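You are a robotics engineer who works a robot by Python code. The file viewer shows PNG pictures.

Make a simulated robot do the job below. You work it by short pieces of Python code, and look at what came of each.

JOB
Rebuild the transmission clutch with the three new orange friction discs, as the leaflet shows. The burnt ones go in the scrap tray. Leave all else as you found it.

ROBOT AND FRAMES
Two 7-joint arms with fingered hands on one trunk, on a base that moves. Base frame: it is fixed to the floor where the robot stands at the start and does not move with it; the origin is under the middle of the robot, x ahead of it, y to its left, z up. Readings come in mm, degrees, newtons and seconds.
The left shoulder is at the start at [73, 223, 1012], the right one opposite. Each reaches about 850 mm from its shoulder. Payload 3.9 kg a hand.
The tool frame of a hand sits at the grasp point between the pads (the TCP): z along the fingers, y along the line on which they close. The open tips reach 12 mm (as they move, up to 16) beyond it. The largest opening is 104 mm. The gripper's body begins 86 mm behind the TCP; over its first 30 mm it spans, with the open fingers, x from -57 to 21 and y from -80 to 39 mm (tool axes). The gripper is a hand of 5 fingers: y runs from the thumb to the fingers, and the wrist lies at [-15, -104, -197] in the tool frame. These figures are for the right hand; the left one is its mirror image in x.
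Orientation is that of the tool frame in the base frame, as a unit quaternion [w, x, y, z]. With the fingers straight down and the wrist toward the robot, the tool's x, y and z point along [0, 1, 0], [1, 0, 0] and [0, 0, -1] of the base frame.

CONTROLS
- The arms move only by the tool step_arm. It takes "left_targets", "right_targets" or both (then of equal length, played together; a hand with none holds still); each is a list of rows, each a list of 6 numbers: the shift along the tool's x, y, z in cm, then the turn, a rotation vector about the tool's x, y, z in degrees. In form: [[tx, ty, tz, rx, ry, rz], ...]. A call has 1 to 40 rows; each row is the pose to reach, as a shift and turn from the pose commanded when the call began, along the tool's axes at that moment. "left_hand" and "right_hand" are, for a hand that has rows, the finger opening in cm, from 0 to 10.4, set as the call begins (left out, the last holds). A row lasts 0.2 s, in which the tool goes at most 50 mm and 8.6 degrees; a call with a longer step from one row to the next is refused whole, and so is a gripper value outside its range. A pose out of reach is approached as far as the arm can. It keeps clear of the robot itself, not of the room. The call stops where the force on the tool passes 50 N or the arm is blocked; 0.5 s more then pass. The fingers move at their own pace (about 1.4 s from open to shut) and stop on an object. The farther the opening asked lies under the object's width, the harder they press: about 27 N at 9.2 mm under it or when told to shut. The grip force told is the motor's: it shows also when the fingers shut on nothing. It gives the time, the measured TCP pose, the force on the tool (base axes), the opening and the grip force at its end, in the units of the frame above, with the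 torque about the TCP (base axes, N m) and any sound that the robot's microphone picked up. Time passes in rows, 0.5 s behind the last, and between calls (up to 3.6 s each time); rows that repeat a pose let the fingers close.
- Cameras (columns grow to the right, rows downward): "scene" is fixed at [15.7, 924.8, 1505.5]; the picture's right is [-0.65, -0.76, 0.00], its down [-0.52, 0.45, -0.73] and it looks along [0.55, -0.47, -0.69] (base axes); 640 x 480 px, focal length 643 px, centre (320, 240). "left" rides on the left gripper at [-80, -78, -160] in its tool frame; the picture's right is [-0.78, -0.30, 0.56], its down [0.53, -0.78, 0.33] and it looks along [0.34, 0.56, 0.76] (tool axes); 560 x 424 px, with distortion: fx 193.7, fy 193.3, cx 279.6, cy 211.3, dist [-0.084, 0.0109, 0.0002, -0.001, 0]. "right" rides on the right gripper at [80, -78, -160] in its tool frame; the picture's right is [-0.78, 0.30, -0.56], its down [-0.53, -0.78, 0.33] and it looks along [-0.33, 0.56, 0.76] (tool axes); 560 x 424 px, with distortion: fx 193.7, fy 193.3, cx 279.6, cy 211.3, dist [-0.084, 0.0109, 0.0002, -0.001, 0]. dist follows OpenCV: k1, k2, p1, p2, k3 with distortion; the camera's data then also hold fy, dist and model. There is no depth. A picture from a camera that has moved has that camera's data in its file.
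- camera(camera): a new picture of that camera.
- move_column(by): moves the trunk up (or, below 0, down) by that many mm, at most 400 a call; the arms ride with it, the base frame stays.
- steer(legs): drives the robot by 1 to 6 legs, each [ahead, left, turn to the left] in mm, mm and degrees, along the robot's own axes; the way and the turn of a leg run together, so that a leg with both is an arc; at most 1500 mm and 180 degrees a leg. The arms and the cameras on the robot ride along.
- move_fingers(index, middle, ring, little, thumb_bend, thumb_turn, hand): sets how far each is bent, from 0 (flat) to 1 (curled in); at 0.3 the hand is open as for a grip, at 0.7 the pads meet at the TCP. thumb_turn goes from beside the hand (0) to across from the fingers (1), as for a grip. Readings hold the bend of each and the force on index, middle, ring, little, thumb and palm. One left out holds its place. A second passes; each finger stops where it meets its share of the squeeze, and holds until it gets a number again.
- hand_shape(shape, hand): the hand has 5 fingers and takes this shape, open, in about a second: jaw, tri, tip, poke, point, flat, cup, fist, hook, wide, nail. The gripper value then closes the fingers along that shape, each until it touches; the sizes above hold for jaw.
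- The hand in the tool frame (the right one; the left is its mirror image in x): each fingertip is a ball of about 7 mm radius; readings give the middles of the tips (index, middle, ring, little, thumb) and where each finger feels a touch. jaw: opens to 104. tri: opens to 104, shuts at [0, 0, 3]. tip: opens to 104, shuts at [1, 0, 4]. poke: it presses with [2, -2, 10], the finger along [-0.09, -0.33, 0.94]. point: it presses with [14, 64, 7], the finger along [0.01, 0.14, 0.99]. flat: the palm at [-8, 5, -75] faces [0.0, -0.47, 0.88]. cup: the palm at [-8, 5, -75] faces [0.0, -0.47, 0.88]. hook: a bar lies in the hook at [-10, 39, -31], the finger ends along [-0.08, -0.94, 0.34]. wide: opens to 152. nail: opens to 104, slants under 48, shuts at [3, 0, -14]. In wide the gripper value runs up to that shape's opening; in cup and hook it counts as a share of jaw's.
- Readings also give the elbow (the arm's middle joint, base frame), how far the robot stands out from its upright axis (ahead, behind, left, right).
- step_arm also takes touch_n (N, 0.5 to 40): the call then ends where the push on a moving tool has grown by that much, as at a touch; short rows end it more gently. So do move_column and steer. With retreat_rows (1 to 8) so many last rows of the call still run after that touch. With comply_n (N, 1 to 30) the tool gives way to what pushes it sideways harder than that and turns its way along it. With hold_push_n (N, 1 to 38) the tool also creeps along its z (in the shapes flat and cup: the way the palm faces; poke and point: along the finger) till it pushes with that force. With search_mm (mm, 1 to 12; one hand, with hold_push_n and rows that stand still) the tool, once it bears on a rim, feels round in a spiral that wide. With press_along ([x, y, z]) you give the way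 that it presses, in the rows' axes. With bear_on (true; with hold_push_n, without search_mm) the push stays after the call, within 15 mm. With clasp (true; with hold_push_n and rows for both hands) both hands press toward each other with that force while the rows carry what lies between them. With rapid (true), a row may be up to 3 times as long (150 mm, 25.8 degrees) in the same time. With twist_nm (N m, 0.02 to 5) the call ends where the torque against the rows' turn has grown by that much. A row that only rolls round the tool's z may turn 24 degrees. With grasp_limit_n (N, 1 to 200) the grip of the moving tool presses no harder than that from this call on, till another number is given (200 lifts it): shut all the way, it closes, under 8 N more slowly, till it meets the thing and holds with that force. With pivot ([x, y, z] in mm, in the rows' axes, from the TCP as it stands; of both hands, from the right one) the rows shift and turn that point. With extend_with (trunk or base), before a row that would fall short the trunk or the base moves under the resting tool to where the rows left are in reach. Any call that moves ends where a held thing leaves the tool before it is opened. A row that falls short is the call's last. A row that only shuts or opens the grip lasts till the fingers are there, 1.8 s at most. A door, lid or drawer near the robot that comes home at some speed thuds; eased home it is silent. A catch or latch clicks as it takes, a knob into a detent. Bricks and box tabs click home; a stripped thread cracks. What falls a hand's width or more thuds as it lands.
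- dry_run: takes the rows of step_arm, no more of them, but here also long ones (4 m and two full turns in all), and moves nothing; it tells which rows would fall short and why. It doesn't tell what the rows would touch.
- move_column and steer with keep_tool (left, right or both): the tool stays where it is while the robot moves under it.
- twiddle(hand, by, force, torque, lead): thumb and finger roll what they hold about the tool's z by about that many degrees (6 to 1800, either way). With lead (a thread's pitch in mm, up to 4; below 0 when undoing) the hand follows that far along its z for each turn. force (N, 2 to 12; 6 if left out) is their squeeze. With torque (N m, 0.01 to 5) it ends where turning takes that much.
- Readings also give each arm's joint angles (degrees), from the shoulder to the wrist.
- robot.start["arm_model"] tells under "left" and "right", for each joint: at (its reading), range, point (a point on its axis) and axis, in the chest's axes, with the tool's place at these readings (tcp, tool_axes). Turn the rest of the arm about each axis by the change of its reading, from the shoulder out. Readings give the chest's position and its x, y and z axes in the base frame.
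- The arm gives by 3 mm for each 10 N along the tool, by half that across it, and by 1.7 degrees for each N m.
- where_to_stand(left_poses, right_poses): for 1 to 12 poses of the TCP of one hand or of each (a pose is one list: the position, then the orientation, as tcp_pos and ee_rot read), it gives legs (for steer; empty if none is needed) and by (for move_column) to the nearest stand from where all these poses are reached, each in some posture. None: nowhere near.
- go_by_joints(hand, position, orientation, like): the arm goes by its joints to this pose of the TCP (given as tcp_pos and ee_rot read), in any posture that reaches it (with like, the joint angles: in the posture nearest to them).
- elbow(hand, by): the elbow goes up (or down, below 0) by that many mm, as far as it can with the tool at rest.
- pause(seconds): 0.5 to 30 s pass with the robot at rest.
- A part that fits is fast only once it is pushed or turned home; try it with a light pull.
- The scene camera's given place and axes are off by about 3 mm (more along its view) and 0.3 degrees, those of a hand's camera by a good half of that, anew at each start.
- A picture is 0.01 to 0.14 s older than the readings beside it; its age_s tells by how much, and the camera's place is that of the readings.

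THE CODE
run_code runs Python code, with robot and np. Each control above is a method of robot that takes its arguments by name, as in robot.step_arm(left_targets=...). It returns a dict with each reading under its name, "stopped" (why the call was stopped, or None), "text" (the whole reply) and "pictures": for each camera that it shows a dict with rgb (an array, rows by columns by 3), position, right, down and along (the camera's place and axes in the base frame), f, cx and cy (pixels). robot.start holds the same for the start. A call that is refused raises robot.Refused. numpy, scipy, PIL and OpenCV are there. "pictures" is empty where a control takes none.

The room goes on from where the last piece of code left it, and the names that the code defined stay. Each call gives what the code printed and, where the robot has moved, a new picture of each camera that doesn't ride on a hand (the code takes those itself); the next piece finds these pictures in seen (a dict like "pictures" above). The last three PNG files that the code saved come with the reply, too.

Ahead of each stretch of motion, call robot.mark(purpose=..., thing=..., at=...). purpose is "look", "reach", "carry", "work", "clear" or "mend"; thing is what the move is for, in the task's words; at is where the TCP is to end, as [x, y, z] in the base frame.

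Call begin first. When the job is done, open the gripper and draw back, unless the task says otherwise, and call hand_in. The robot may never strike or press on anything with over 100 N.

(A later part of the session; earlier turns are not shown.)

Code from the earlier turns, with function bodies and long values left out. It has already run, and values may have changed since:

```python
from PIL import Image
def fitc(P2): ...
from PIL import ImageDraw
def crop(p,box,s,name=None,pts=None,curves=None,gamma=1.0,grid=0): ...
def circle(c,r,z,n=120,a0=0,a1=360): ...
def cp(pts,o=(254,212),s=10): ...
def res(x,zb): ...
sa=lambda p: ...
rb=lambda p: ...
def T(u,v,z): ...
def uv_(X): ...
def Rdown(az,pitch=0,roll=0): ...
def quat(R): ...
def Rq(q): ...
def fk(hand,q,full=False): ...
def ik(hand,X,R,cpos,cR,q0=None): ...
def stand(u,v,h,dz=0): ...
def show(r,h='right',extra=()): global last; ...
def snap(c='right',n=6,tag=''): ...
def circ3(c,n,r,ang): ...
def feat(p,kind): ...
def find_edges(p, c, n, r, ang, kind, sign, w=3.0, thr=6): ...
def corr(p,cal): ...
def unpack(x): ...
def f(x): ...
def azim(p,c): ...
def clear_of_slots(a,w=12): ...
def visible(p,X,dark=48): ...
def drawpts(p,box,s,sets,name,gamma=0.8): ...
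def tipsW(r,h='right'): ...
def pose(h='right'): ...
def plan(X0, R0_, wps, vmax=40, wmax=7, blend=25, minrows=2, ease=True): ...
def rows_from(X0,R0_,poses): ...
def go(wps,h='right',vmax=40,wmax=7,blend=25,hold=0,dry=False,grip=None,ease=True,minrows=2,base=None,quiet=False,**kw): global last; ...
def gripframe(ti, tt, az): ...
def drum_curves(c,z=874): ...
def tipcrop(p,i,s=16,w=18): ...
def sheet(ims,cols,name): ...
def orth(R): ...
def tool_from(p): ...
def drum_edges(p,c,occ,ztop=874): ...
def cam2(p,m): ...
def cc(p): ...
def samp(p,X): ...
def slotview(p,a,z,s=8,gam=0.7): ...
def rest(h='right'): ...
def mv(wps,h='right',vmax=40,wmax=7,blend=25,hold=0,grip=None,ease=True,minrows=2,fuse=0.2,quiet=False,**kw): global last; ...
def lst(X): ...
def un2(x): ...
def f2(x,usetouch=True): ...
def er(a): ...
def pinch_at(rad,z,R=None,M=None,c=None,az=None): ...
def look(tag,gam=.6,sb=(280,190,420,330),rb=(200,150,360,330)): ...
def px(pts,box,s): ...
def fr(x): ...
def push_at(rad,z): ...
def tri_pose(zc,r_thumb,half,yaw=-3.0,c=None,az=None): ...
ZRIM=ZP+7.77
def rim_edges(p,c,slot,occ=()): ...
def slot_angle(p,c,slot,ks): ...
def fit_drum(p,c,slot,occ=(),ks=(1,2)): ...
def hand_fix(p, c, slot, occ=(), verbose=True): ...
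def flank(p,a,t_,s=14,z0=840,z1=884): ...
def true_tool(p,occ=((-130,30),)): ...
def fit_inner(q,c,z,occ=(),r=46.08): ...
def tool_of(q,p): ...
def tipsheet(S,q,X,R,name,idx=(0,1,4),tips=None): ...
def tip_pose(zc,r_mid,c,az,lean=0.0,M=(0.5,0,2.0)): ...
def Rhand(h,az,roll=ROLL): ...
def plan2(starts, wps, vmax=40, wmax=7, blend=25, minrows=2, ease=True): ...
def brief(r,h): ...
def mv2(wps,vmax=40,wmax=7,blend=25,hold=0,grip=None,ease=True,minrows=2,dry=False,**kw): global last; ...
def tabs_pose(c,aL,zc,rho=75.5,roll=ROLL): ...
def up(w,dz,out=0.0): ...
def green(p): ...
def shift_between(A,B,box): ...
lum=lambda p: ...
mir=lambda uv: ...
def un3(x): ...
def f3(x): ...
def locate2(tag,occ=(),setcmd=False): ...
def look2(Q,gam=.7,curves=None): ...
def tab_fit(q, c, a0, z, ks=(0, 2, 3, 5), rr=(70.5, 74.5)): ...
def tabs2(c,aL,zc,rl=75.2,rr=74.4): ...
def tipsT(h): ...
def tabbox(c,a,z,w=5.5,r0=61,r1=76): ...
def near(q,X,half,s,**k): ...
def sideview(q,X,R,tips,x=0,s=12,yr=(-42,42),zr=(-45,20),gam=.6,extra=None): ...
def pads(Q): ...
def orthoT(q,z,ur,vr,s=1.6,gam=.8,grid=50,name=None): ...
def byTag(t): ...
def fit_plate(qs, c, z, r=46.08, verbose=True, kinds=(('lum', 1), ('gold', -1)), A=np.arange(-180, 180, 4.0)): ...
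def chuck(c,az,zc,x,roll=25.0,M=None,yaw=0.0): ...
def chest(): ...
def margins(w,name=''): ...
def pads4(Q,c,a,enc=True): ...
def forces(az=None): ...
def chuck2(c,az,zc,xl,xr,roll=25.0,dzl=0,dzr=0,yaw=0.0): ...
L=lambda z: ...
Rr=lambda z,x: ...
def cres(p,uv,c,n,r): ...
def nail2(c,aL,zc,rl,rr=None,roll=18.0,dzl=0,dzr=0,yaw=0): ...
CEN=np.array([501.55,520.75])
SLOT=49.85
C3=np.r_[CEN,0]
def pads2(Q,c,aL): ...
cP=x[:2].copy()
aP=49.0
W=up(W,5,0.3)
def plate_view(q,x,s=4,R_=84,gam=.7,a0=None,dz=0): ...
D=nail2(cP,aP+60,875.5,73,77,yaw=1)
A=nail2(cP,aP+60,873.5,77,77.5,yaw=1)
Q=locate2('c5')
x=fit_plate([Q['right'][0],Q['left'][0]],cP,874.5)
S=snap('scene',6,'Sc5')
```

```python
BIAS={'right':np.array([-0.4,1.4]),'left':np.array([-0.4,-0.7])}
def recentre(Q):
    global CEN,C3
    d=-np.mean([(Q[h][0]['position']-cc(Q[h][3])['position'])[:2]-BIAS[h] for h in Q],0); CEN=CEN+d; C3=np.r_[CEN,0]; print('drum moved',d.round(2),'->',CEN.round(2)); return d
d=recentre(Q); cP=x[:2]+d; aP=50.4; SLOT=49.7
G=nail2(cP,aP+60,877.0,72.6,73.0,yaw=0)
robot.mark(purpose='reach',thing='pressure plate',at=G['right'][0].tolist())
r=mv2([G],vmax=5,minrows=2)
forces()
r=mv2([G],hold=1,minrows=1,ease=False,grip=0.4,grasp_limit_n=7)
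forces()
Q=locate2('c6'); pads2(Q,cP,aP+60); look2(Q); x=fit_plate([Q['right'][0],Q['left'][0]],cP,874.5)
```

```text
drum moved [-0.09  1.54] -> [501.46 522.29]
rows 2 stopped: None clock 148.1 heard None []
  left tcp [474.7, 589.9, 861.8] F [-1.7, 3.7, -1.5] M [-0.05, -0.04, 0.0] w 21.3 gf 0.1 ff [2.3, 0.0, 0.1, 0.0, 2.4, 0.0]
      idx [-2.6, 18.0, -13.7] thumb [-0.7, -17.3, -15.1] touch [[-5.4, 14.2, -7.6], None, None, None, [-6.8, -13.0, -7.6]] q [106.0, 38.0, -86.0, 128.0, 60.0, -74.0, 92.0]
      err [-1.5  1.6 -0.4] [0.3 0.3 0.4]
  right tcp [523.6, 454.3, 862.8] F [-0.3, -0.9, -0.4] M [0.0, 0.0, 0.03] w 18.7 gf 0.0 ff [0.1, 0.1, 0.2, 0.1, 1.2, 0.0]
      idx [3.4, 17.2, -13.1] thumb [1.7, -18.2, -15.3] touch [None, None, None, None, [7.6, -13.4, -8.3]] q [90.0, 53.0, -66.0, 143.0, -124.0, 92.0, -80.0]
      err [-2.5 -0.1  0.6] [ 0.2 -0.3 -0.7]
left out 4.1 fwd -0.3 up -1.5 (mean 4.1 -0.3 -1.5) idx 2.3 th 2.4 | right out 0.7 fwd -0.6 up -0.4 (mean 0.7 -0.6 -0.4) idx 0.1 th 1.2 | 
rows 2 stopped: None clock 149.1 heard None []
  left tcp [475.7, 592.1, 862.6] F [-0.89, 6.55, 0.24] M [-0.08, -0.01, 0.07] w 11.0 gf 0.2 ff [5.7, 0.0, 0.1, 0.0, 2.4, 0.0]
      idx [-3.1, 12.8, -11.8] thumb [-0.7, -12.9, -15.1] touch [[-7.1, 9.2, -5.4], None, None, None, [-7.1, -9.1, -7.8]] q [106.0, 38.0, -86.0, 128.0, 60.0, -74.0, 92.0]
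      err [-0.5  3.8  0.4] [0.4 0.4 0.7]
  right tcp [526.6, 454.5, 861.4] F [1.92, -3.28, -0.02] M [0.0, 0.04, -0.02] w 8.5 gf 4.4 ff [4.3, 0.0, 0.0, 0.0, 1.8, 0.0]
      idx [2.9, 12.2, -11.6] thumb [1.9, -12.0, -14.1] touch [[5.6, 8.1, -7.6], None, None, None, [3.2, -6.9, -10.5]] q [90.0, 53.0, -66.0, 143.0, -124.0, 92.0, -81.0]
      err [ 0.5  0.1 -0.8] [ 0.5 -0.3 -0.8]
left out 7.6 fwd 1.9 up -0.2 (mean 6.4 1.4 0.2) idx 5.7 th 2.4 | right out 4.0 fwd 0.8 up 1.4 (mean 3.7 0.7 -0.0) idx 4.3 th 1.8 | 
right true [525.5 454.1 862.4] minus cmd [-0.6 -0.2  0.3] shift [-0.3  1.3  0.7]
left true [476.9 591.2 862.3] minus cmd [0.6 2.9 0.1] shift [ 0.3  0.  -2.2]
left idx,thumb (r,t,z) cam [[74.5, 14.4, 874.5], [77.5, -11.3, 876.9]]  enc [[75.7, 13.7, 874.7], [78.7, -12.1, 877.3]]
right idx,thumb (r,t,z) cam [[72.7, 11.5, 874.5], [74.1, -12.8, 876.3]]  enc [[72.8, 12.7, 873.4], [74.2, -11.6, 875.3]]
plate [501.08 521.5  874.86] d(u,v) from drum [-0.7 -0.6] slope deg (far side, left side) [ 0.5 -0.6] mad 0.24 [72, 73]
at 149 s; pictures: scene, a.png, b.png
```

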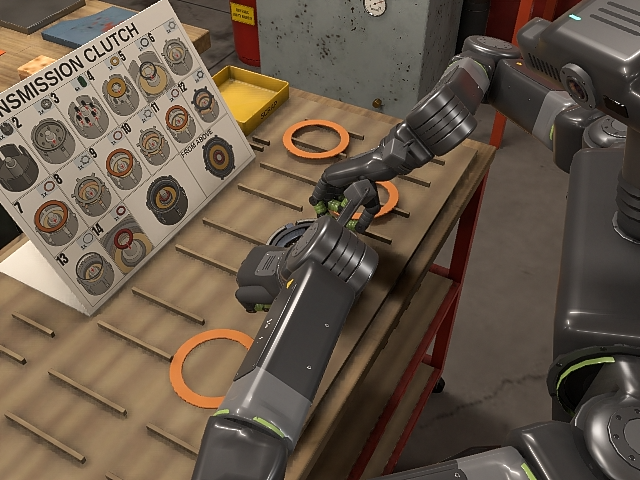

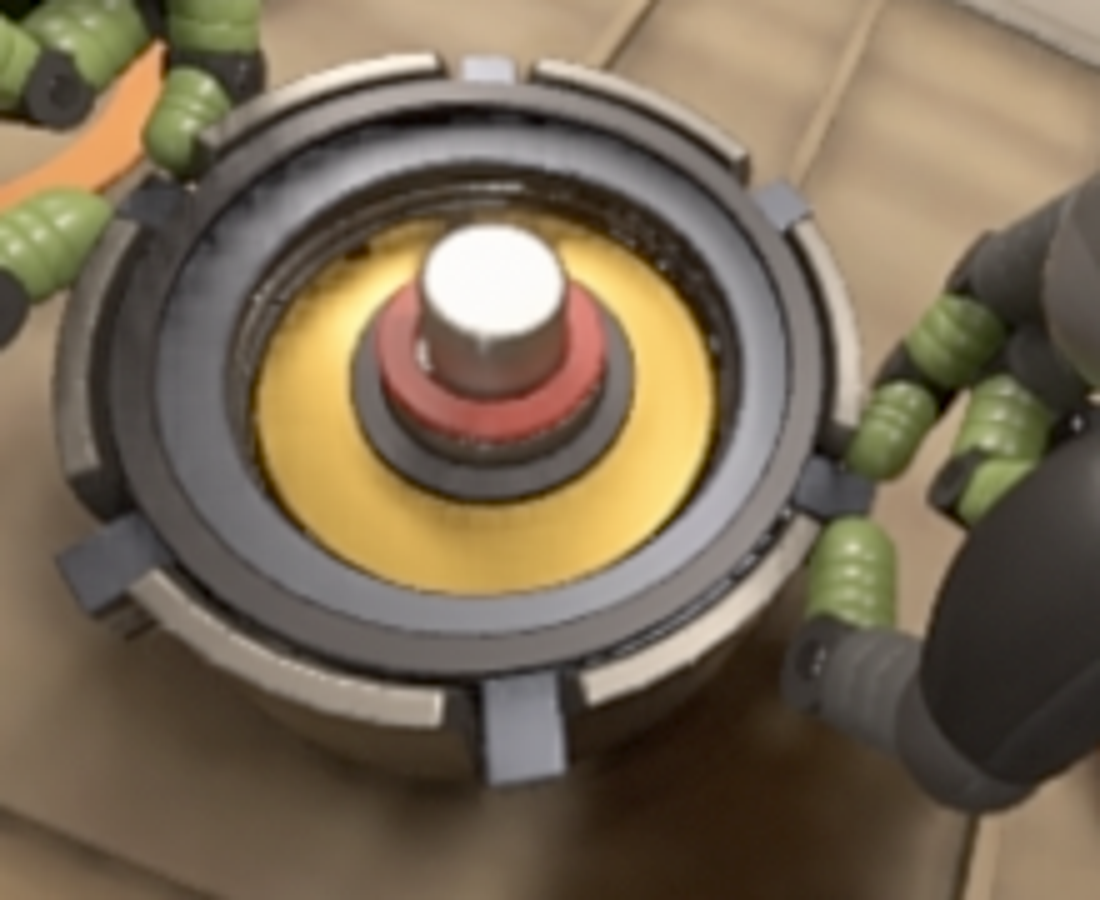

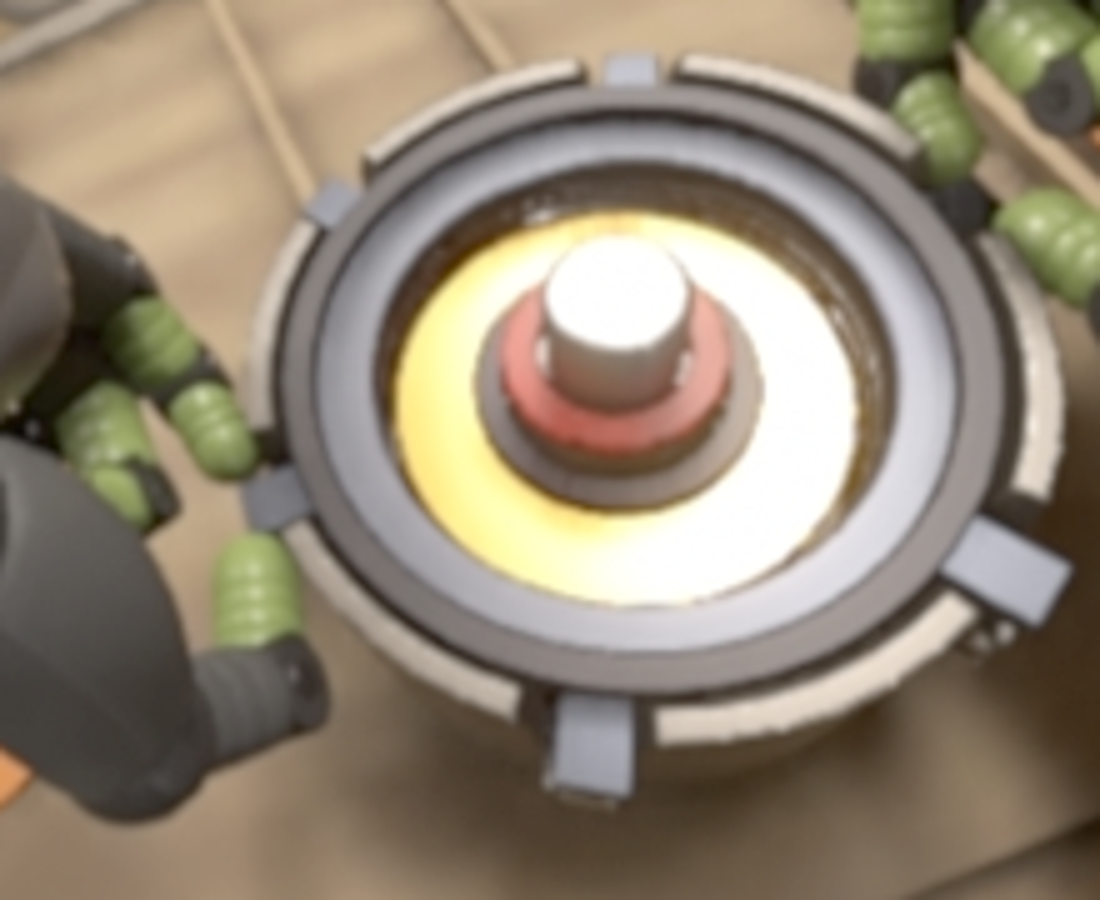

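```python
G=nail2(cP,aP+60,877.6,74.2,73.5,yaw=0)
r=mv2([G],hold=2,minrows=1,ease=False,grasp_limit_n=8)
forces()
Q=locate2('c7'); pads2(Q,cP,aP+60); look2(Q); x=fit_plate([Q['right'][0],Q['left'][0]],cP,874.5)
```

```text
rows 3 stopped: None clock 150.2 heard None []
  left tcp [474.7, 591.0, 862.4] F [0.28, 6.53, -0.04] M [-0.05, 0.01, 0.06] w 7.4 gf 8.0 ff [10.9, 0.0, 0.1, 0.0, 5.5, 0.0]
      idx [-3.6, 9.8, -12.3] thumb [-1.8, -11.3, -16.0] touch [[-3.9, 7.6, -8.0], None, None, None, [-0.7, -6.5, -8.8]] q [106.0, 38.0, -86.0, 128.0, 60.0, -74.0, 92.0]
      err [-1.   1.2 -0.4] [0.3 0.2 0.9]
  right tcp [526.0, 454.3, 864.1] F [2.32, -2.43, 2.28] M [0.03, 0.05, 0.02] w 5.9 gf 6.9 ff [7.4, 0.1, 0.0, 0.0, 6.0, 0.1]
      idx [4.2, 9.4, -14.4] thumb [2.1, -11.5, -15.6] touch [[1.4, 4.7, -7.9], None, None, None, [0.2, -7.7, -8.0]] q [90.0, 53.0, -66.0, 143.0, -124.0, 92.0, -81.0]
      err [-0.2  0.4  1.3] [ 0.6 -0.4 -0.7]
left out 6.2 fwd 2.7 up -0.2 (mean 6.0 2.5 -0.0) idx 10.9 th 5.5 | right out 3.5 fwd 1.8 up 2.1 (mean 3.1 1.3 2.3) idx 7.4 th 6.0 | 
right true [525.9 454.3 864.6] minus cmd [-0.3  0.4  1.8] shift [-0.9  1.6  0.9]
left true [476.1 591.7 862.5] minus cmd [ 0.4  1.9 -0.3] shift [-0.5 -0.7 -1.9]
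left idx,thumb (r,t,z) cam [[74.9, 10.9, 875.3], [77.5, -10.2, 878.3]]  enc [[74.8, 9.3, 875.2], [77.3, -11.8, 878.2]]
right idx,thumb (r,t,z) cam [[72.3, 9.1, 879.6], [74.5, -11.8, 879.9]]  enc [[72.4, 9.2, 879.2], [74.5, -11.8, 879.5]]
plate [500.37 521.9  874.7 ] d(u,v) from drum [-1.2  0. ] slope deg (far side, left side) [ 0.4 -0.2] mad 0.24 [71, 73]
at 150 s; pictures: scene, a.png, b.png
```

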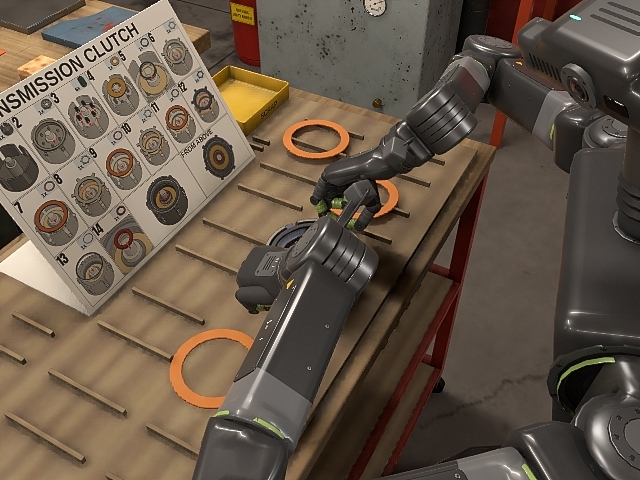

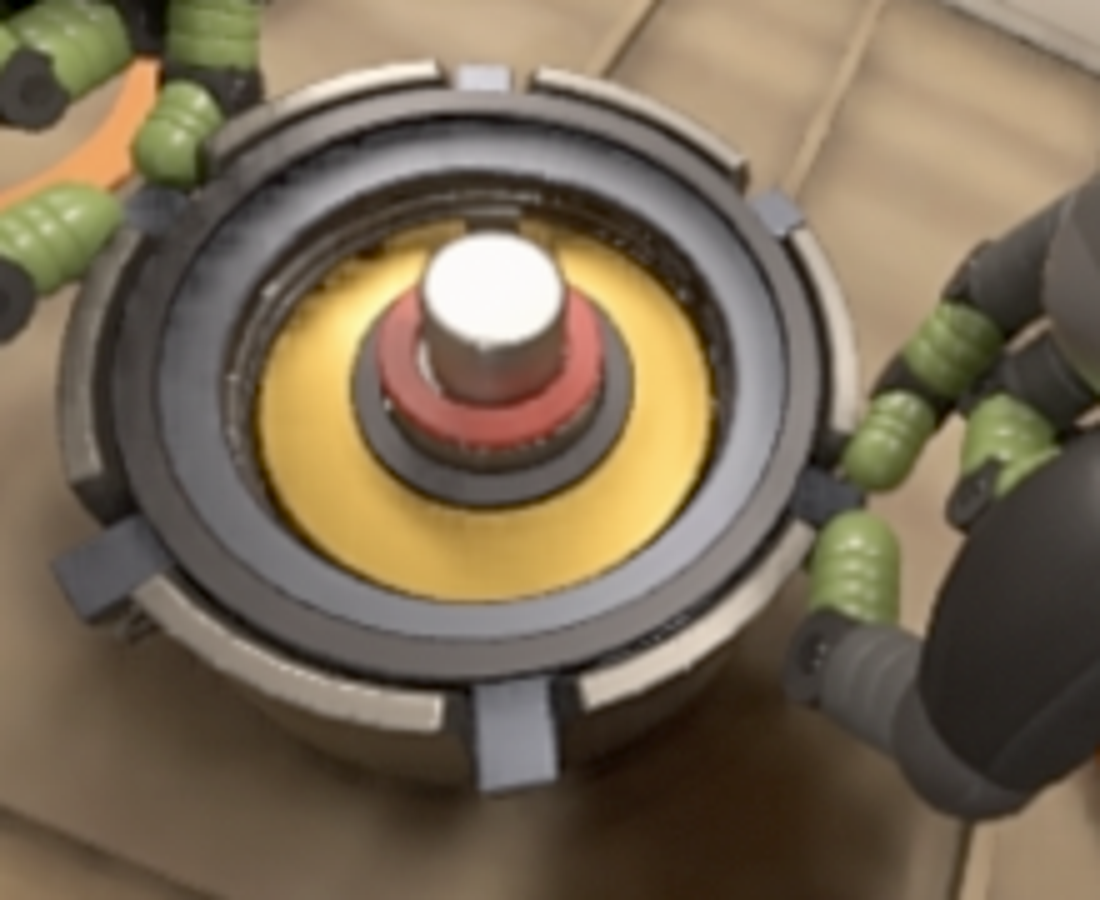

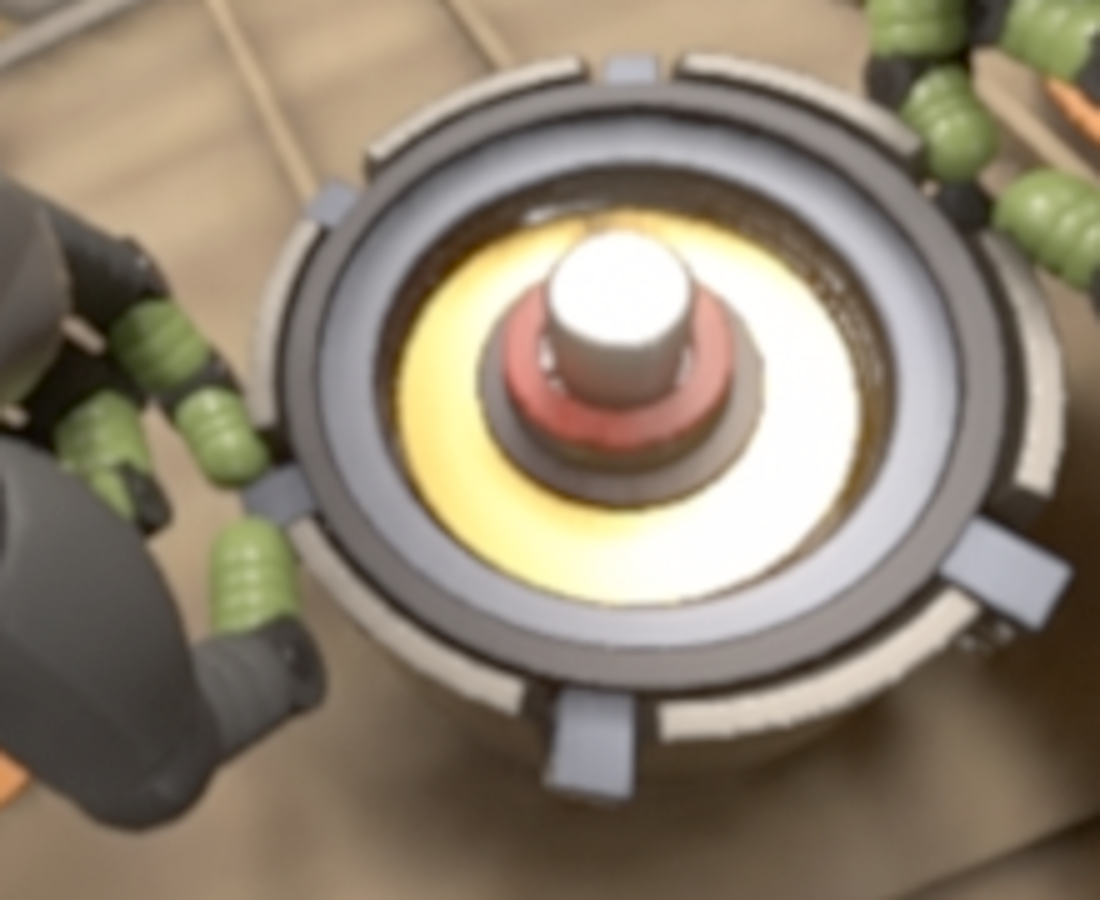

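```python
W=up(G,9,0.0)
robot.mark(purpose='carry',thing='pressure plate with the snap ring',at=W['right'][0].tolist())
r=mv2([W],vmax=3.5,minrows=3)
forces()
Q=locate2('c8'); pads2(Q,cP,aP+60); look2(Q); x=fit_plate([Q['right'][0],Q['left'][0]],cP,881)
```

```text
rows 4 stopped: stopped in row 4 (right hand): the held thing left the tool; the commanded pose is now the measured one clock 151.8 heard None []
  left tcp [473.6, 589.1, 871.6] F [-0.8, -0.3, 2.4] M [0.03, -0.01, -0.04] w 3.8 gf 0.0 ff [0.9, 0.1, 0.0, 0.0, 1.7, 0.1]
      idx [-4.1, 9.6, -13.9] thumb [-2.7, -8.9, -15.2] touch [[-7.4, 12.7, -7.6], None, None, None, [-6.0, -8.1, -8.4]] q [107.0, 38.0, -85.0, 128.0, 62.0, -74.0, 91.0]
      err [-1.4 -0.9 -0.6] [0.3 0.3 0.3]
  right tcp [525.1, 454.0, 871.3] F [0.0, -1.3, -0.2] M [0.02, 0.0, -0.03] w 3.2 gf 0.1 ff [0.8, 0.1, 0.0, 0.0, 0.1, 0.1]
      idx [4.2, 9.4, -14.4] thumb [3.4, -9.9, -14.6] touch [[7.4, 11.1, -8.0], None, None, None, None] q [91.0, 53.0, -65.0, 142.0, -122.0, 93.0, -81.0]
      err [-0.1  1.  -0.2] [ 0.4 -0.3 -0.6]
left out -0.0 fwd -0.9 up 2.4 (mean -0.0 -0.9 2.4) idx 0.9 th 1.7 | right out 1.2 fwd -0.4 up -0.2 (mean 1.2 -0.4 -0.2) idx 0.8 th 0.1 | 
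right true [525.1 454.1 872. ] minus cmd [-0.1  1.1  0.5] shift [-0.2  2.1  0.3]
left true [475.3 589.  872.6] minus cmd [ 0.3 -1.   0.4] shift [-1.  -1.9 -0.2]
left idx,thumb (r,t,z) cam [[72.6, 9.0, 887.1], [74.2, -9.5, 887.9]]  enc [[73.3, 7.4, 886.1], [74.9, -11.1, 886.9]]
right idx,thumb (r,t,z) cam [[72.2, 8.3, 887.1], [72.8, -11.0, 886.9]]  enc [[72.3, 8.3, 886.4], [72.9, -11.0, 886.2]]
plate [501.15 522.29 874.65] d(u,v) from drum [-0.3  0.1] slope deg (far side, left side) [ 0.6 -0.1] mad 0.25 [73, 72]
at 152 s; pictures: scene, a.png, b.png
```

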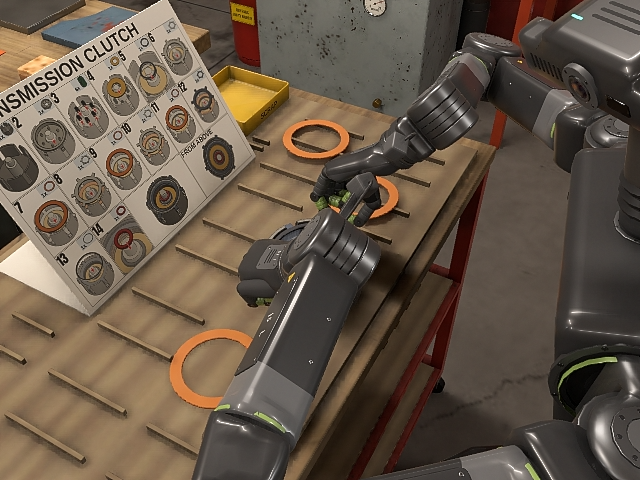

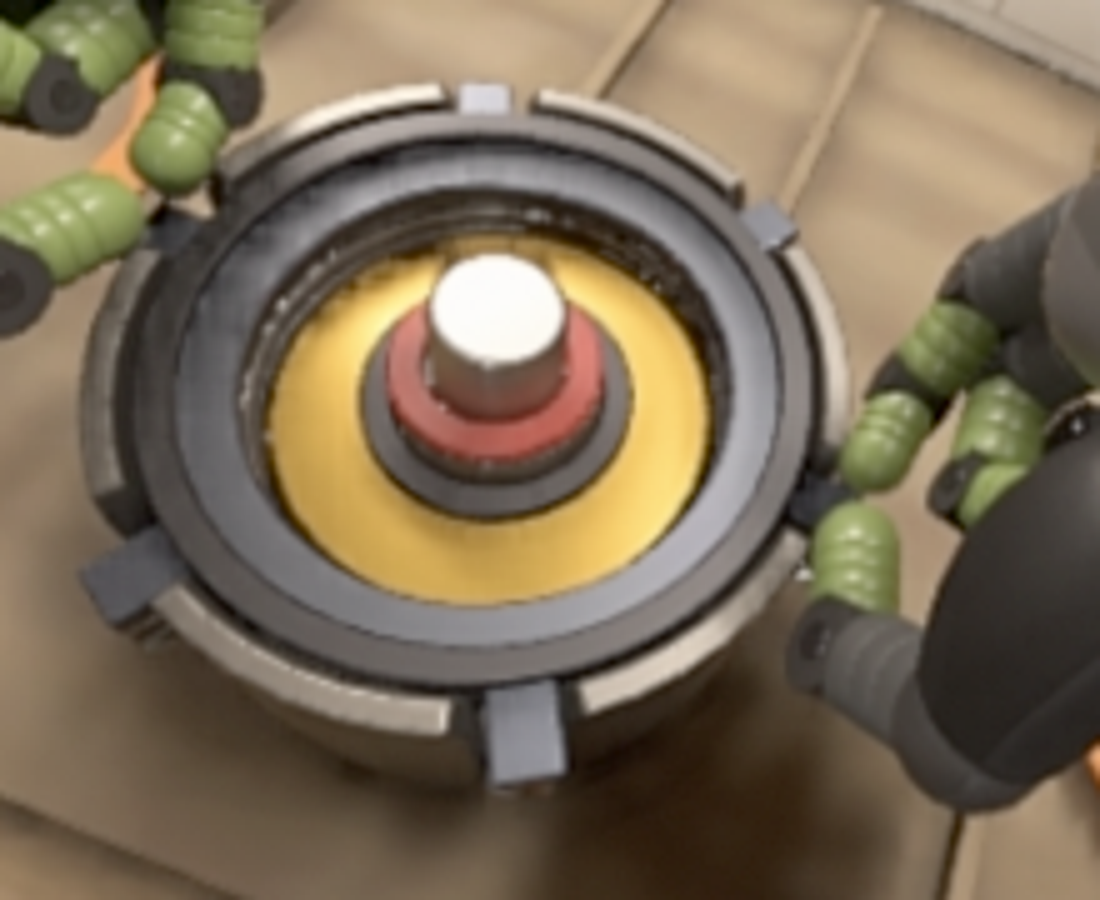

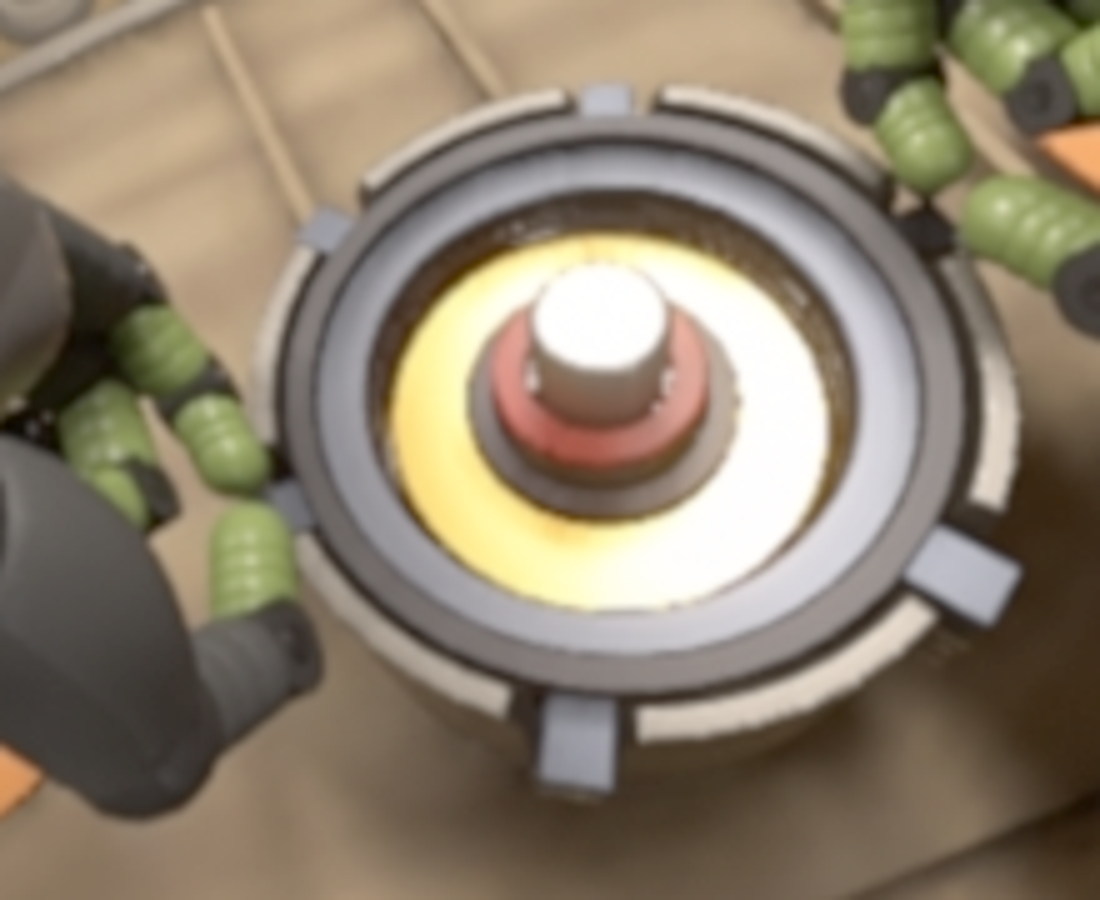

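```python
cP=x[:2].copy()
print([tab_fit(Q[h][0],x[:2],aP,874.3,ks=range(6)) for h in Q])
G=nail2(cP,aP+60,872.6,75.0,74.8,yaw=0)
robot.mark(purpose='mend',thing='pressure plate',at=G['right'][0].tolist())
r=mv2([nail2(cP,aP+60,888,76,76),nail2(cP,aP+60,884,76,76),G],vmax=6,blend=2,minrows=3,grip=1.8)
forces()
Q=locate2('c9'); pads2(Q,cP,aP+60); look2(Q)
```

```text
[{0: 0.5, 1: 2.3, 2: 1.0, 3: 1.8, 4: 0.6, 5: 0.2}, {0: -0.1, 1: -1.5, 2: 0.9, 3: 2.2, 4: -2.0, 5: 0.6}]
rows 6 stopped: None clock 153.3 heard None []
  left tcp [474.4, 590.0, 857.7] F [-0.9, 1.4, -1.0] M [-0.05, 0.02, -0.01] w 19.9 gf 0.1 ff [0.0, 0.0, 0.1, 0.1, 0.6, 0.0]
      idx [-2.3, 16.3, -12.7] thumb [-2.0, -16.6, -14.6] touch [None, None, None, None, [-7.3, -12.3, -7.5]] q [105.0, 38.0, -86.0, 129.0, 60.0, -73.0, 92.0]
      err [-1.1 -1.3 -0.1] [0.3 0.3 0.3]
  right tcp [526.6, 453.6, 857.6] F [-0.2, -0.8, -0.1] M [0.01, -0.01, 0.01] w 19.2 gf 0.1 ff [0.1, 0.0, 0.0, 0.1, 0.2, 0.0]
      idx [2.8, 17.1, -14.2] thumb [2.1, -18.2, -14.8] touch None q [89.0, 53.0, -67.0, 143.0, -125.0, 92.0, -81.0]
      err [-0.2  0.2 -0.2] [ 0.4 -0.3 -0.6]
left out 1.6 fwd -0.4 up -1.0 (mean 1.6 -0.4 -1.0) idx 0.0 th 0.6 | right out 0.7 fwd -0.5 up -0.1 (mean 0.7 -0.5 -0.1) idx 0.1 th 0.2 | 
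right true [526.5 454.7 858.4] minus cmd [-0.2  1.3  0.6] shift [-0.4  1.4 -0.4]
left true [475.9 591.  857.7] minus cmd [ 0.4 -0.4 -0.1] shift [-1.9  0.3 -1.1]
left idx,thumb (r,t,z) cam [[74.9, 16.6, 870.5], [75.5, -16.3, 872.2]]  enc [[74.5, 14.9, 870.5], [75.2, -18.0, 872.3]]
right idx,thumb (r,t,z) cam [[74.1, 17.2, 872.9], [74.6, -18.1, 872.9]]  enc [[75.2, 16.9, 872.1], [75.7, -18.4, 872.2]]
at 153 s; pictures: scene, a.png, b.png
```

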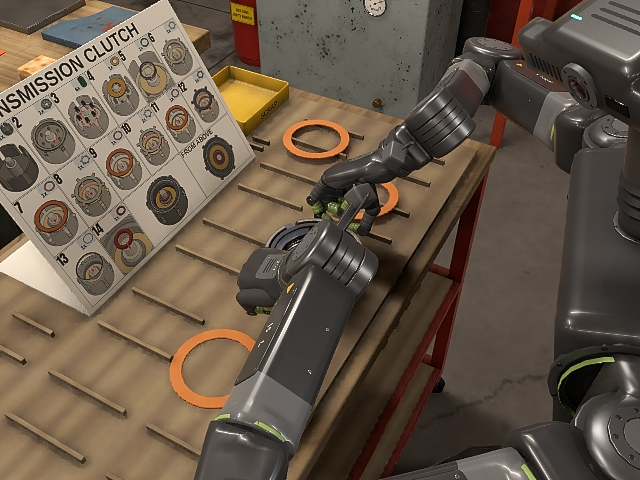

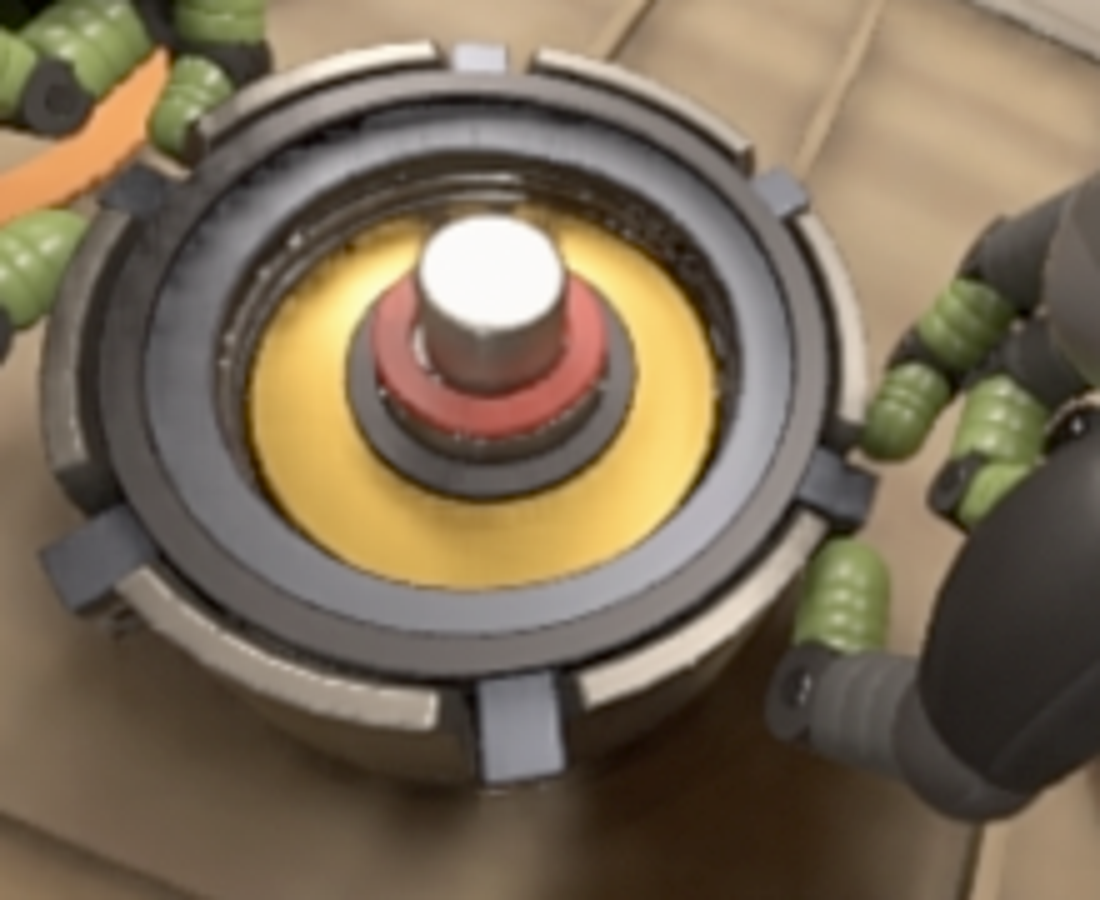

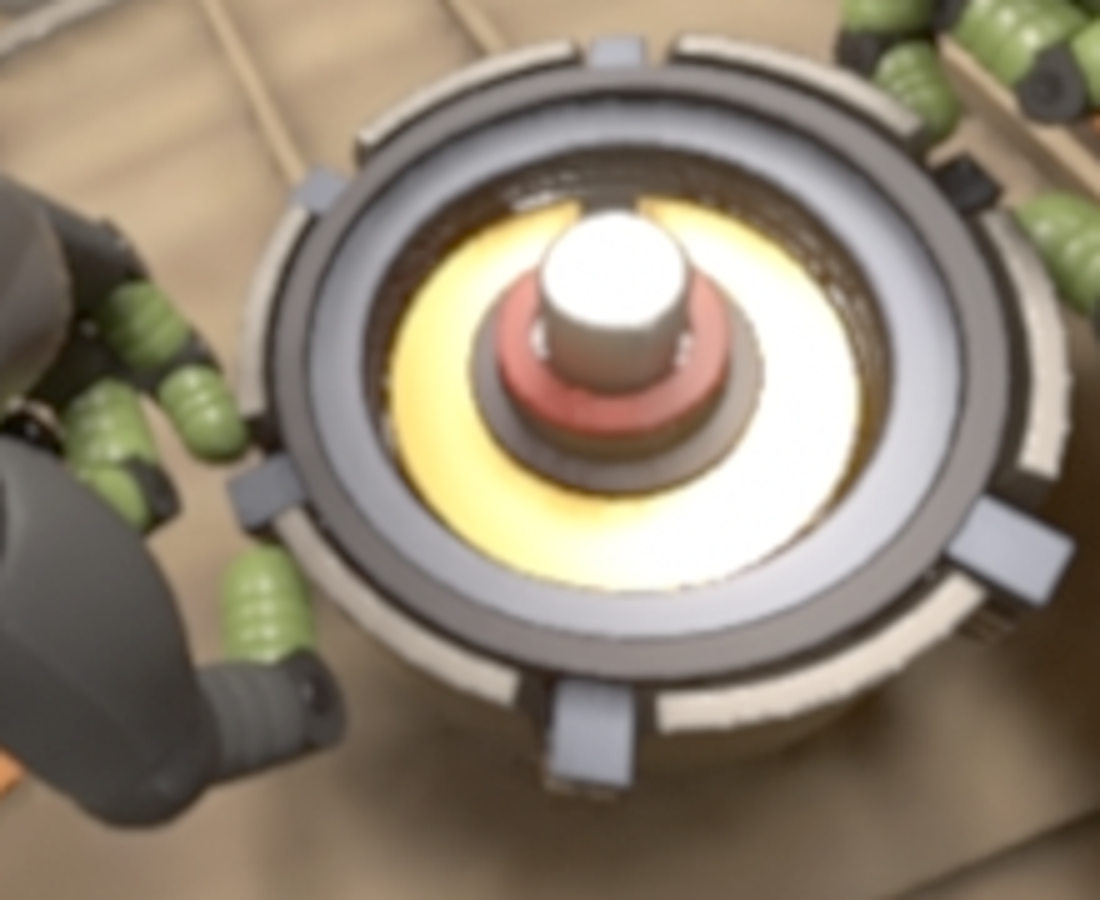

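```python
aP=51.2
G=nail2(cP,aP+60,873.0,76.2,75.6,yaw=0,dzl=0.3)
robot.mark(purpose='reach',thing='pressure plate',at=G['right'][0].tolist())
r=mv2([G],hold=2,minrows=1,ease=False,grip=0.3,grasp_limit_n=8)
forces()
Q=locate2('c10'); pads2(Q,cP,aP+60); look2(Q); x=fit_plate([Q['right'][0],Q['left'][0]],cP,874.5)
```

```text
rows 3 stopped: None clock 154.4 heard None []
  left tcp [475.2, 591.6, 857.1] F [-0.29, 1.52, 0.65] M [-0.09, 0.0, -0.01] w 9.4 gf 3.3 ff [2.2, 0.0, 0.1, 0.0, 0.1, 0.0]
      idx [-3.7, 12.2, -12.8] thumb [-1.0, -12.4, -14.9] touch [[-2.7, 7.7, -8.9], None, None, None, None] q [105.0, 38.0, -86.0, 129.0, 59.0, -74.0, 92.0]
      err [ 1.1 -0.5 -1.4] [0.3 0.4 0.3]
  right tcp [529.5, 454.7, 858.1] F [-0.3, -0.71, 0.81] M [0.02, 0.04, -0.03] w 7.4 gf 4.3 ff [0.1, 0.0, 0.0, 0.0, 0.0, 0.1]
      idx [4.5, 10.7, -14.2] thumb [3.3, -13.8, -14.9] touch None q [89.0, 54.0, -66.0, 142.0, -125.0, 90.0, -82.0]
      err [ 1.5  1.6 -0.1] [ 0.3 -0.2 -0.6]
left out 2.3 fwd 0.8 up 0.8 (mean 1.5 0.3 0.7) idx 2.2 th 0.1 | right out 2.3 fwd 0.1 up 2.2 (mean 0.6 -0.5 0.8) idx 0.1 th 0.0 | 
right true [528.7 454.8 858.9] minus cmd [0.7 1.8 0.7] shift [-0.5  1.4  0.5]
left true [474.8 591.4 857.5] minus cmd [ 0.7 -0.7 -1. ] shift [-1.4 -0.2 -0.2]
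left idx,thumb (r,t,z) cam [[74.4, 12.6, 870.8], [77.4, -12.0, 872.0]]  enc [[74.4, 13.1, 870.4], [77.5, -11.5, 871.7]]
right idx,thumb (r,t,z) cam [[73.1, 11.8, 873.9], [74.2, -12.7, 874.0]]  enc [[73.6, 12.6, 873.0], [74.6, -11.9, 873.2]]
plate [501.04 522.41 874.73] d(u,v) from drum [-0.3  0.3] slope deg (far side, left side) [ 0.6 -0.3] mad 0.24 [72, 73]
at 154 s; pictures: scene, a.png, b.png
```

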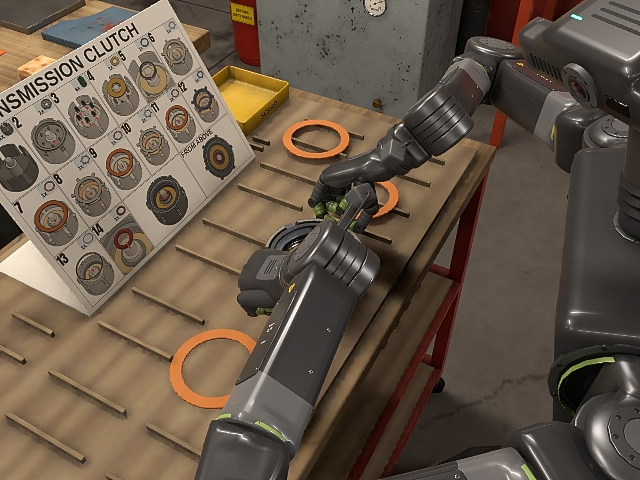

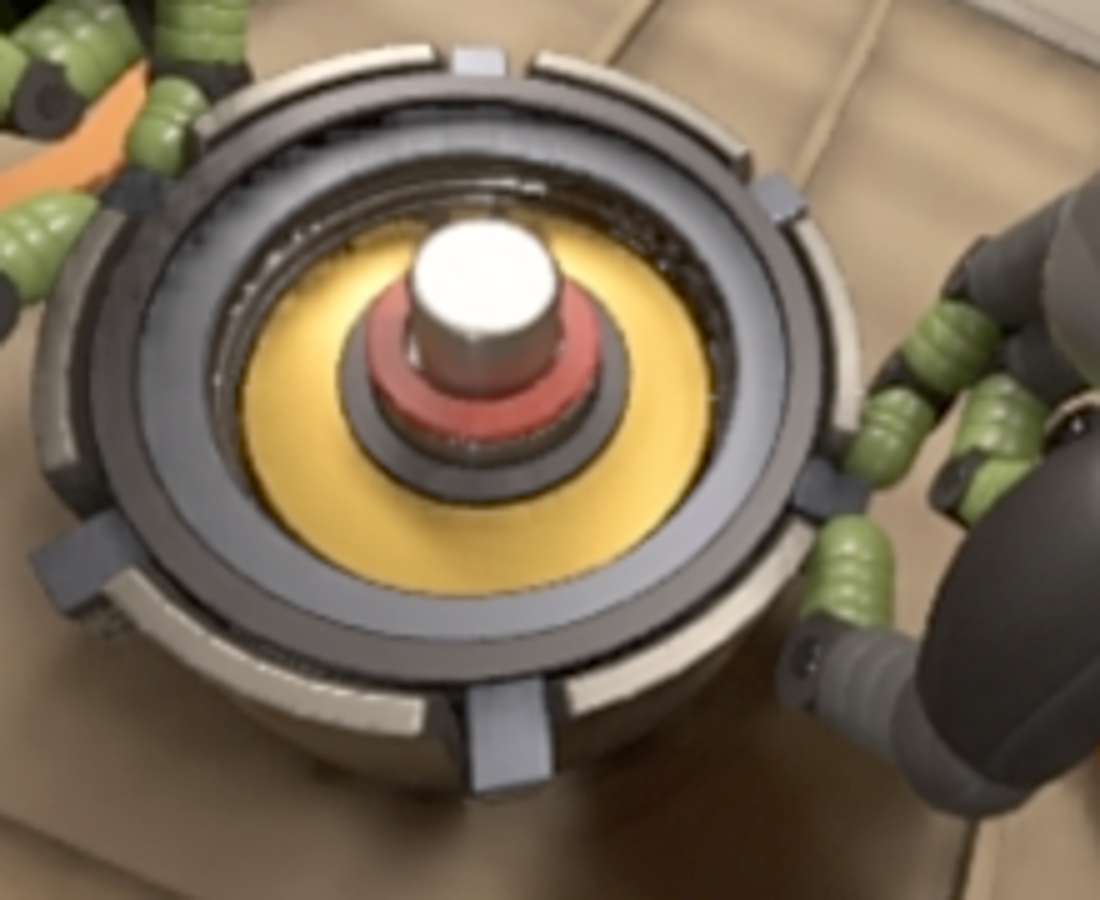

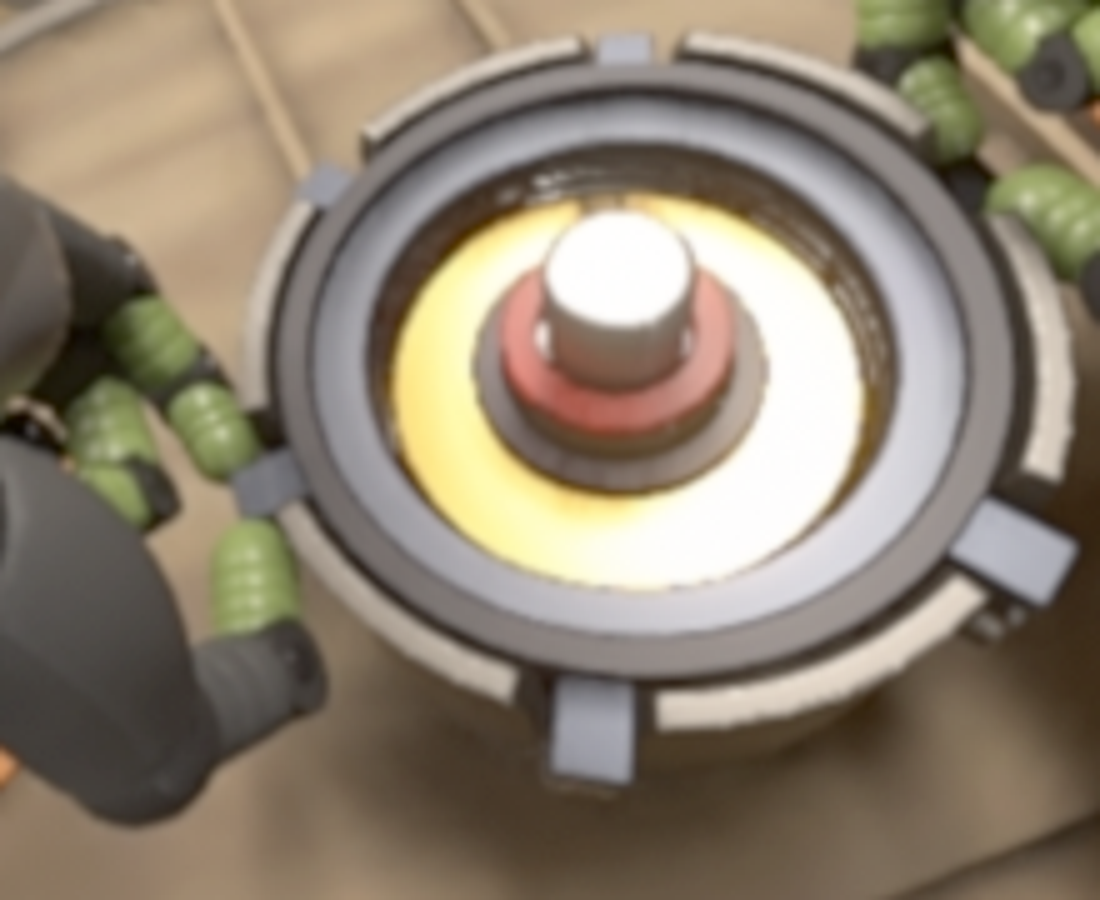

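```python
G=nail2(cP,aP+60,873.8,76.2,75.6,yaw=0,dzl=1.8)
r=mv2([G],hold=2,minrows=2)
forces()
Q=locate2('c11'); pads2(Q,cP,aP+60); look2(Q); x=fit_plate([Q['right'][0],Q['left'][0]],cP,874.5)
```

```text
rows 4 stopped: None clock 155.8 heard None []
  left tcp [474.2, 592.2, 859.9] F [0.58, 1.1, -1.55] M [-0.02, 0.04, 0.0] w 4.0 gf 3.3 ff [4.0, 0.0, 0.0, 0.0, 2.5, 0.0]
      idx [-4.4, 8.7, -12.1] thumb [-1.8, -10.0, -14.3] touch [[-3.6, 6.7, -12.6], None, None, None, [-4.3, -6.6, -9.3]] q [106.0, 38.0, -86.0, 129.0, 60.0, -74.0, 92.0]
      err [ 0.1  0.1 -0.9] [0.3 0.4 0.3]
  right tcp [529.5, 454.6, 858.0] F [-0.06, 0.12, -0.06] M [0.0, -0.02, -0.01] w 2.8 gf 1.7 ff [1.0, 0.0, 0.0, 0.1, 2.0, 0.0]
      idx [4.3, 6.9, -14.2] thumb [2.1, -11.3, -14.9] touch [[4.4, 3.4, -12.6], None, None, None, [4.8, -7.4, -11.6]] q [89.0, 54.0, -66.0, 142.0, -125.0, 90.0, -82.0]
      err [ 1.5  1.5 -1. ] [ 0.3 -0.2 -0.6]
left out 0.1 fwd 1.3 up -1.1 (mean 0.8 0.9 -1.6) idx 4.0 th 2.5 | right out -0.6 fwd -0.7 up 0.6 (mean -0.1 -0.0 -0.1) idx 1.0 th 2.0 | 
right true [528.8 454.7 858.9] minus cmd [ 0.8  1.6 -0.1] shift [-0.3  1.3  0.6]
left true [475.  592.  859.5] minus cmd [ 0.9 -0.1 -1.3] shift [-0.9 -0.3 -1. ]
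left idx,thumb (r,t,z) cam [[73.9, 9.6, 872.3], [77.0, -9.1, 873.7]]  enc [[74.4, 8.9, 872.7], [77.5, -9.8, 874.1]]
right idx,thumb (r,t,z) cam [[73.5, 8.1, 873.8], [75.6, -10.1, 873.6]]  enc [[73.8, 8.8, 872.9], [75.9, -9.4, 872.8]]
plate [500.96 522.36 874.93] d(u,v) from drum [-0.4  0.2] slope deg (far side, left side) [ 0.6 -0.2] mad 0.24 [71, 73]
at 156 s; pictures: scene, a.png, b.png
```

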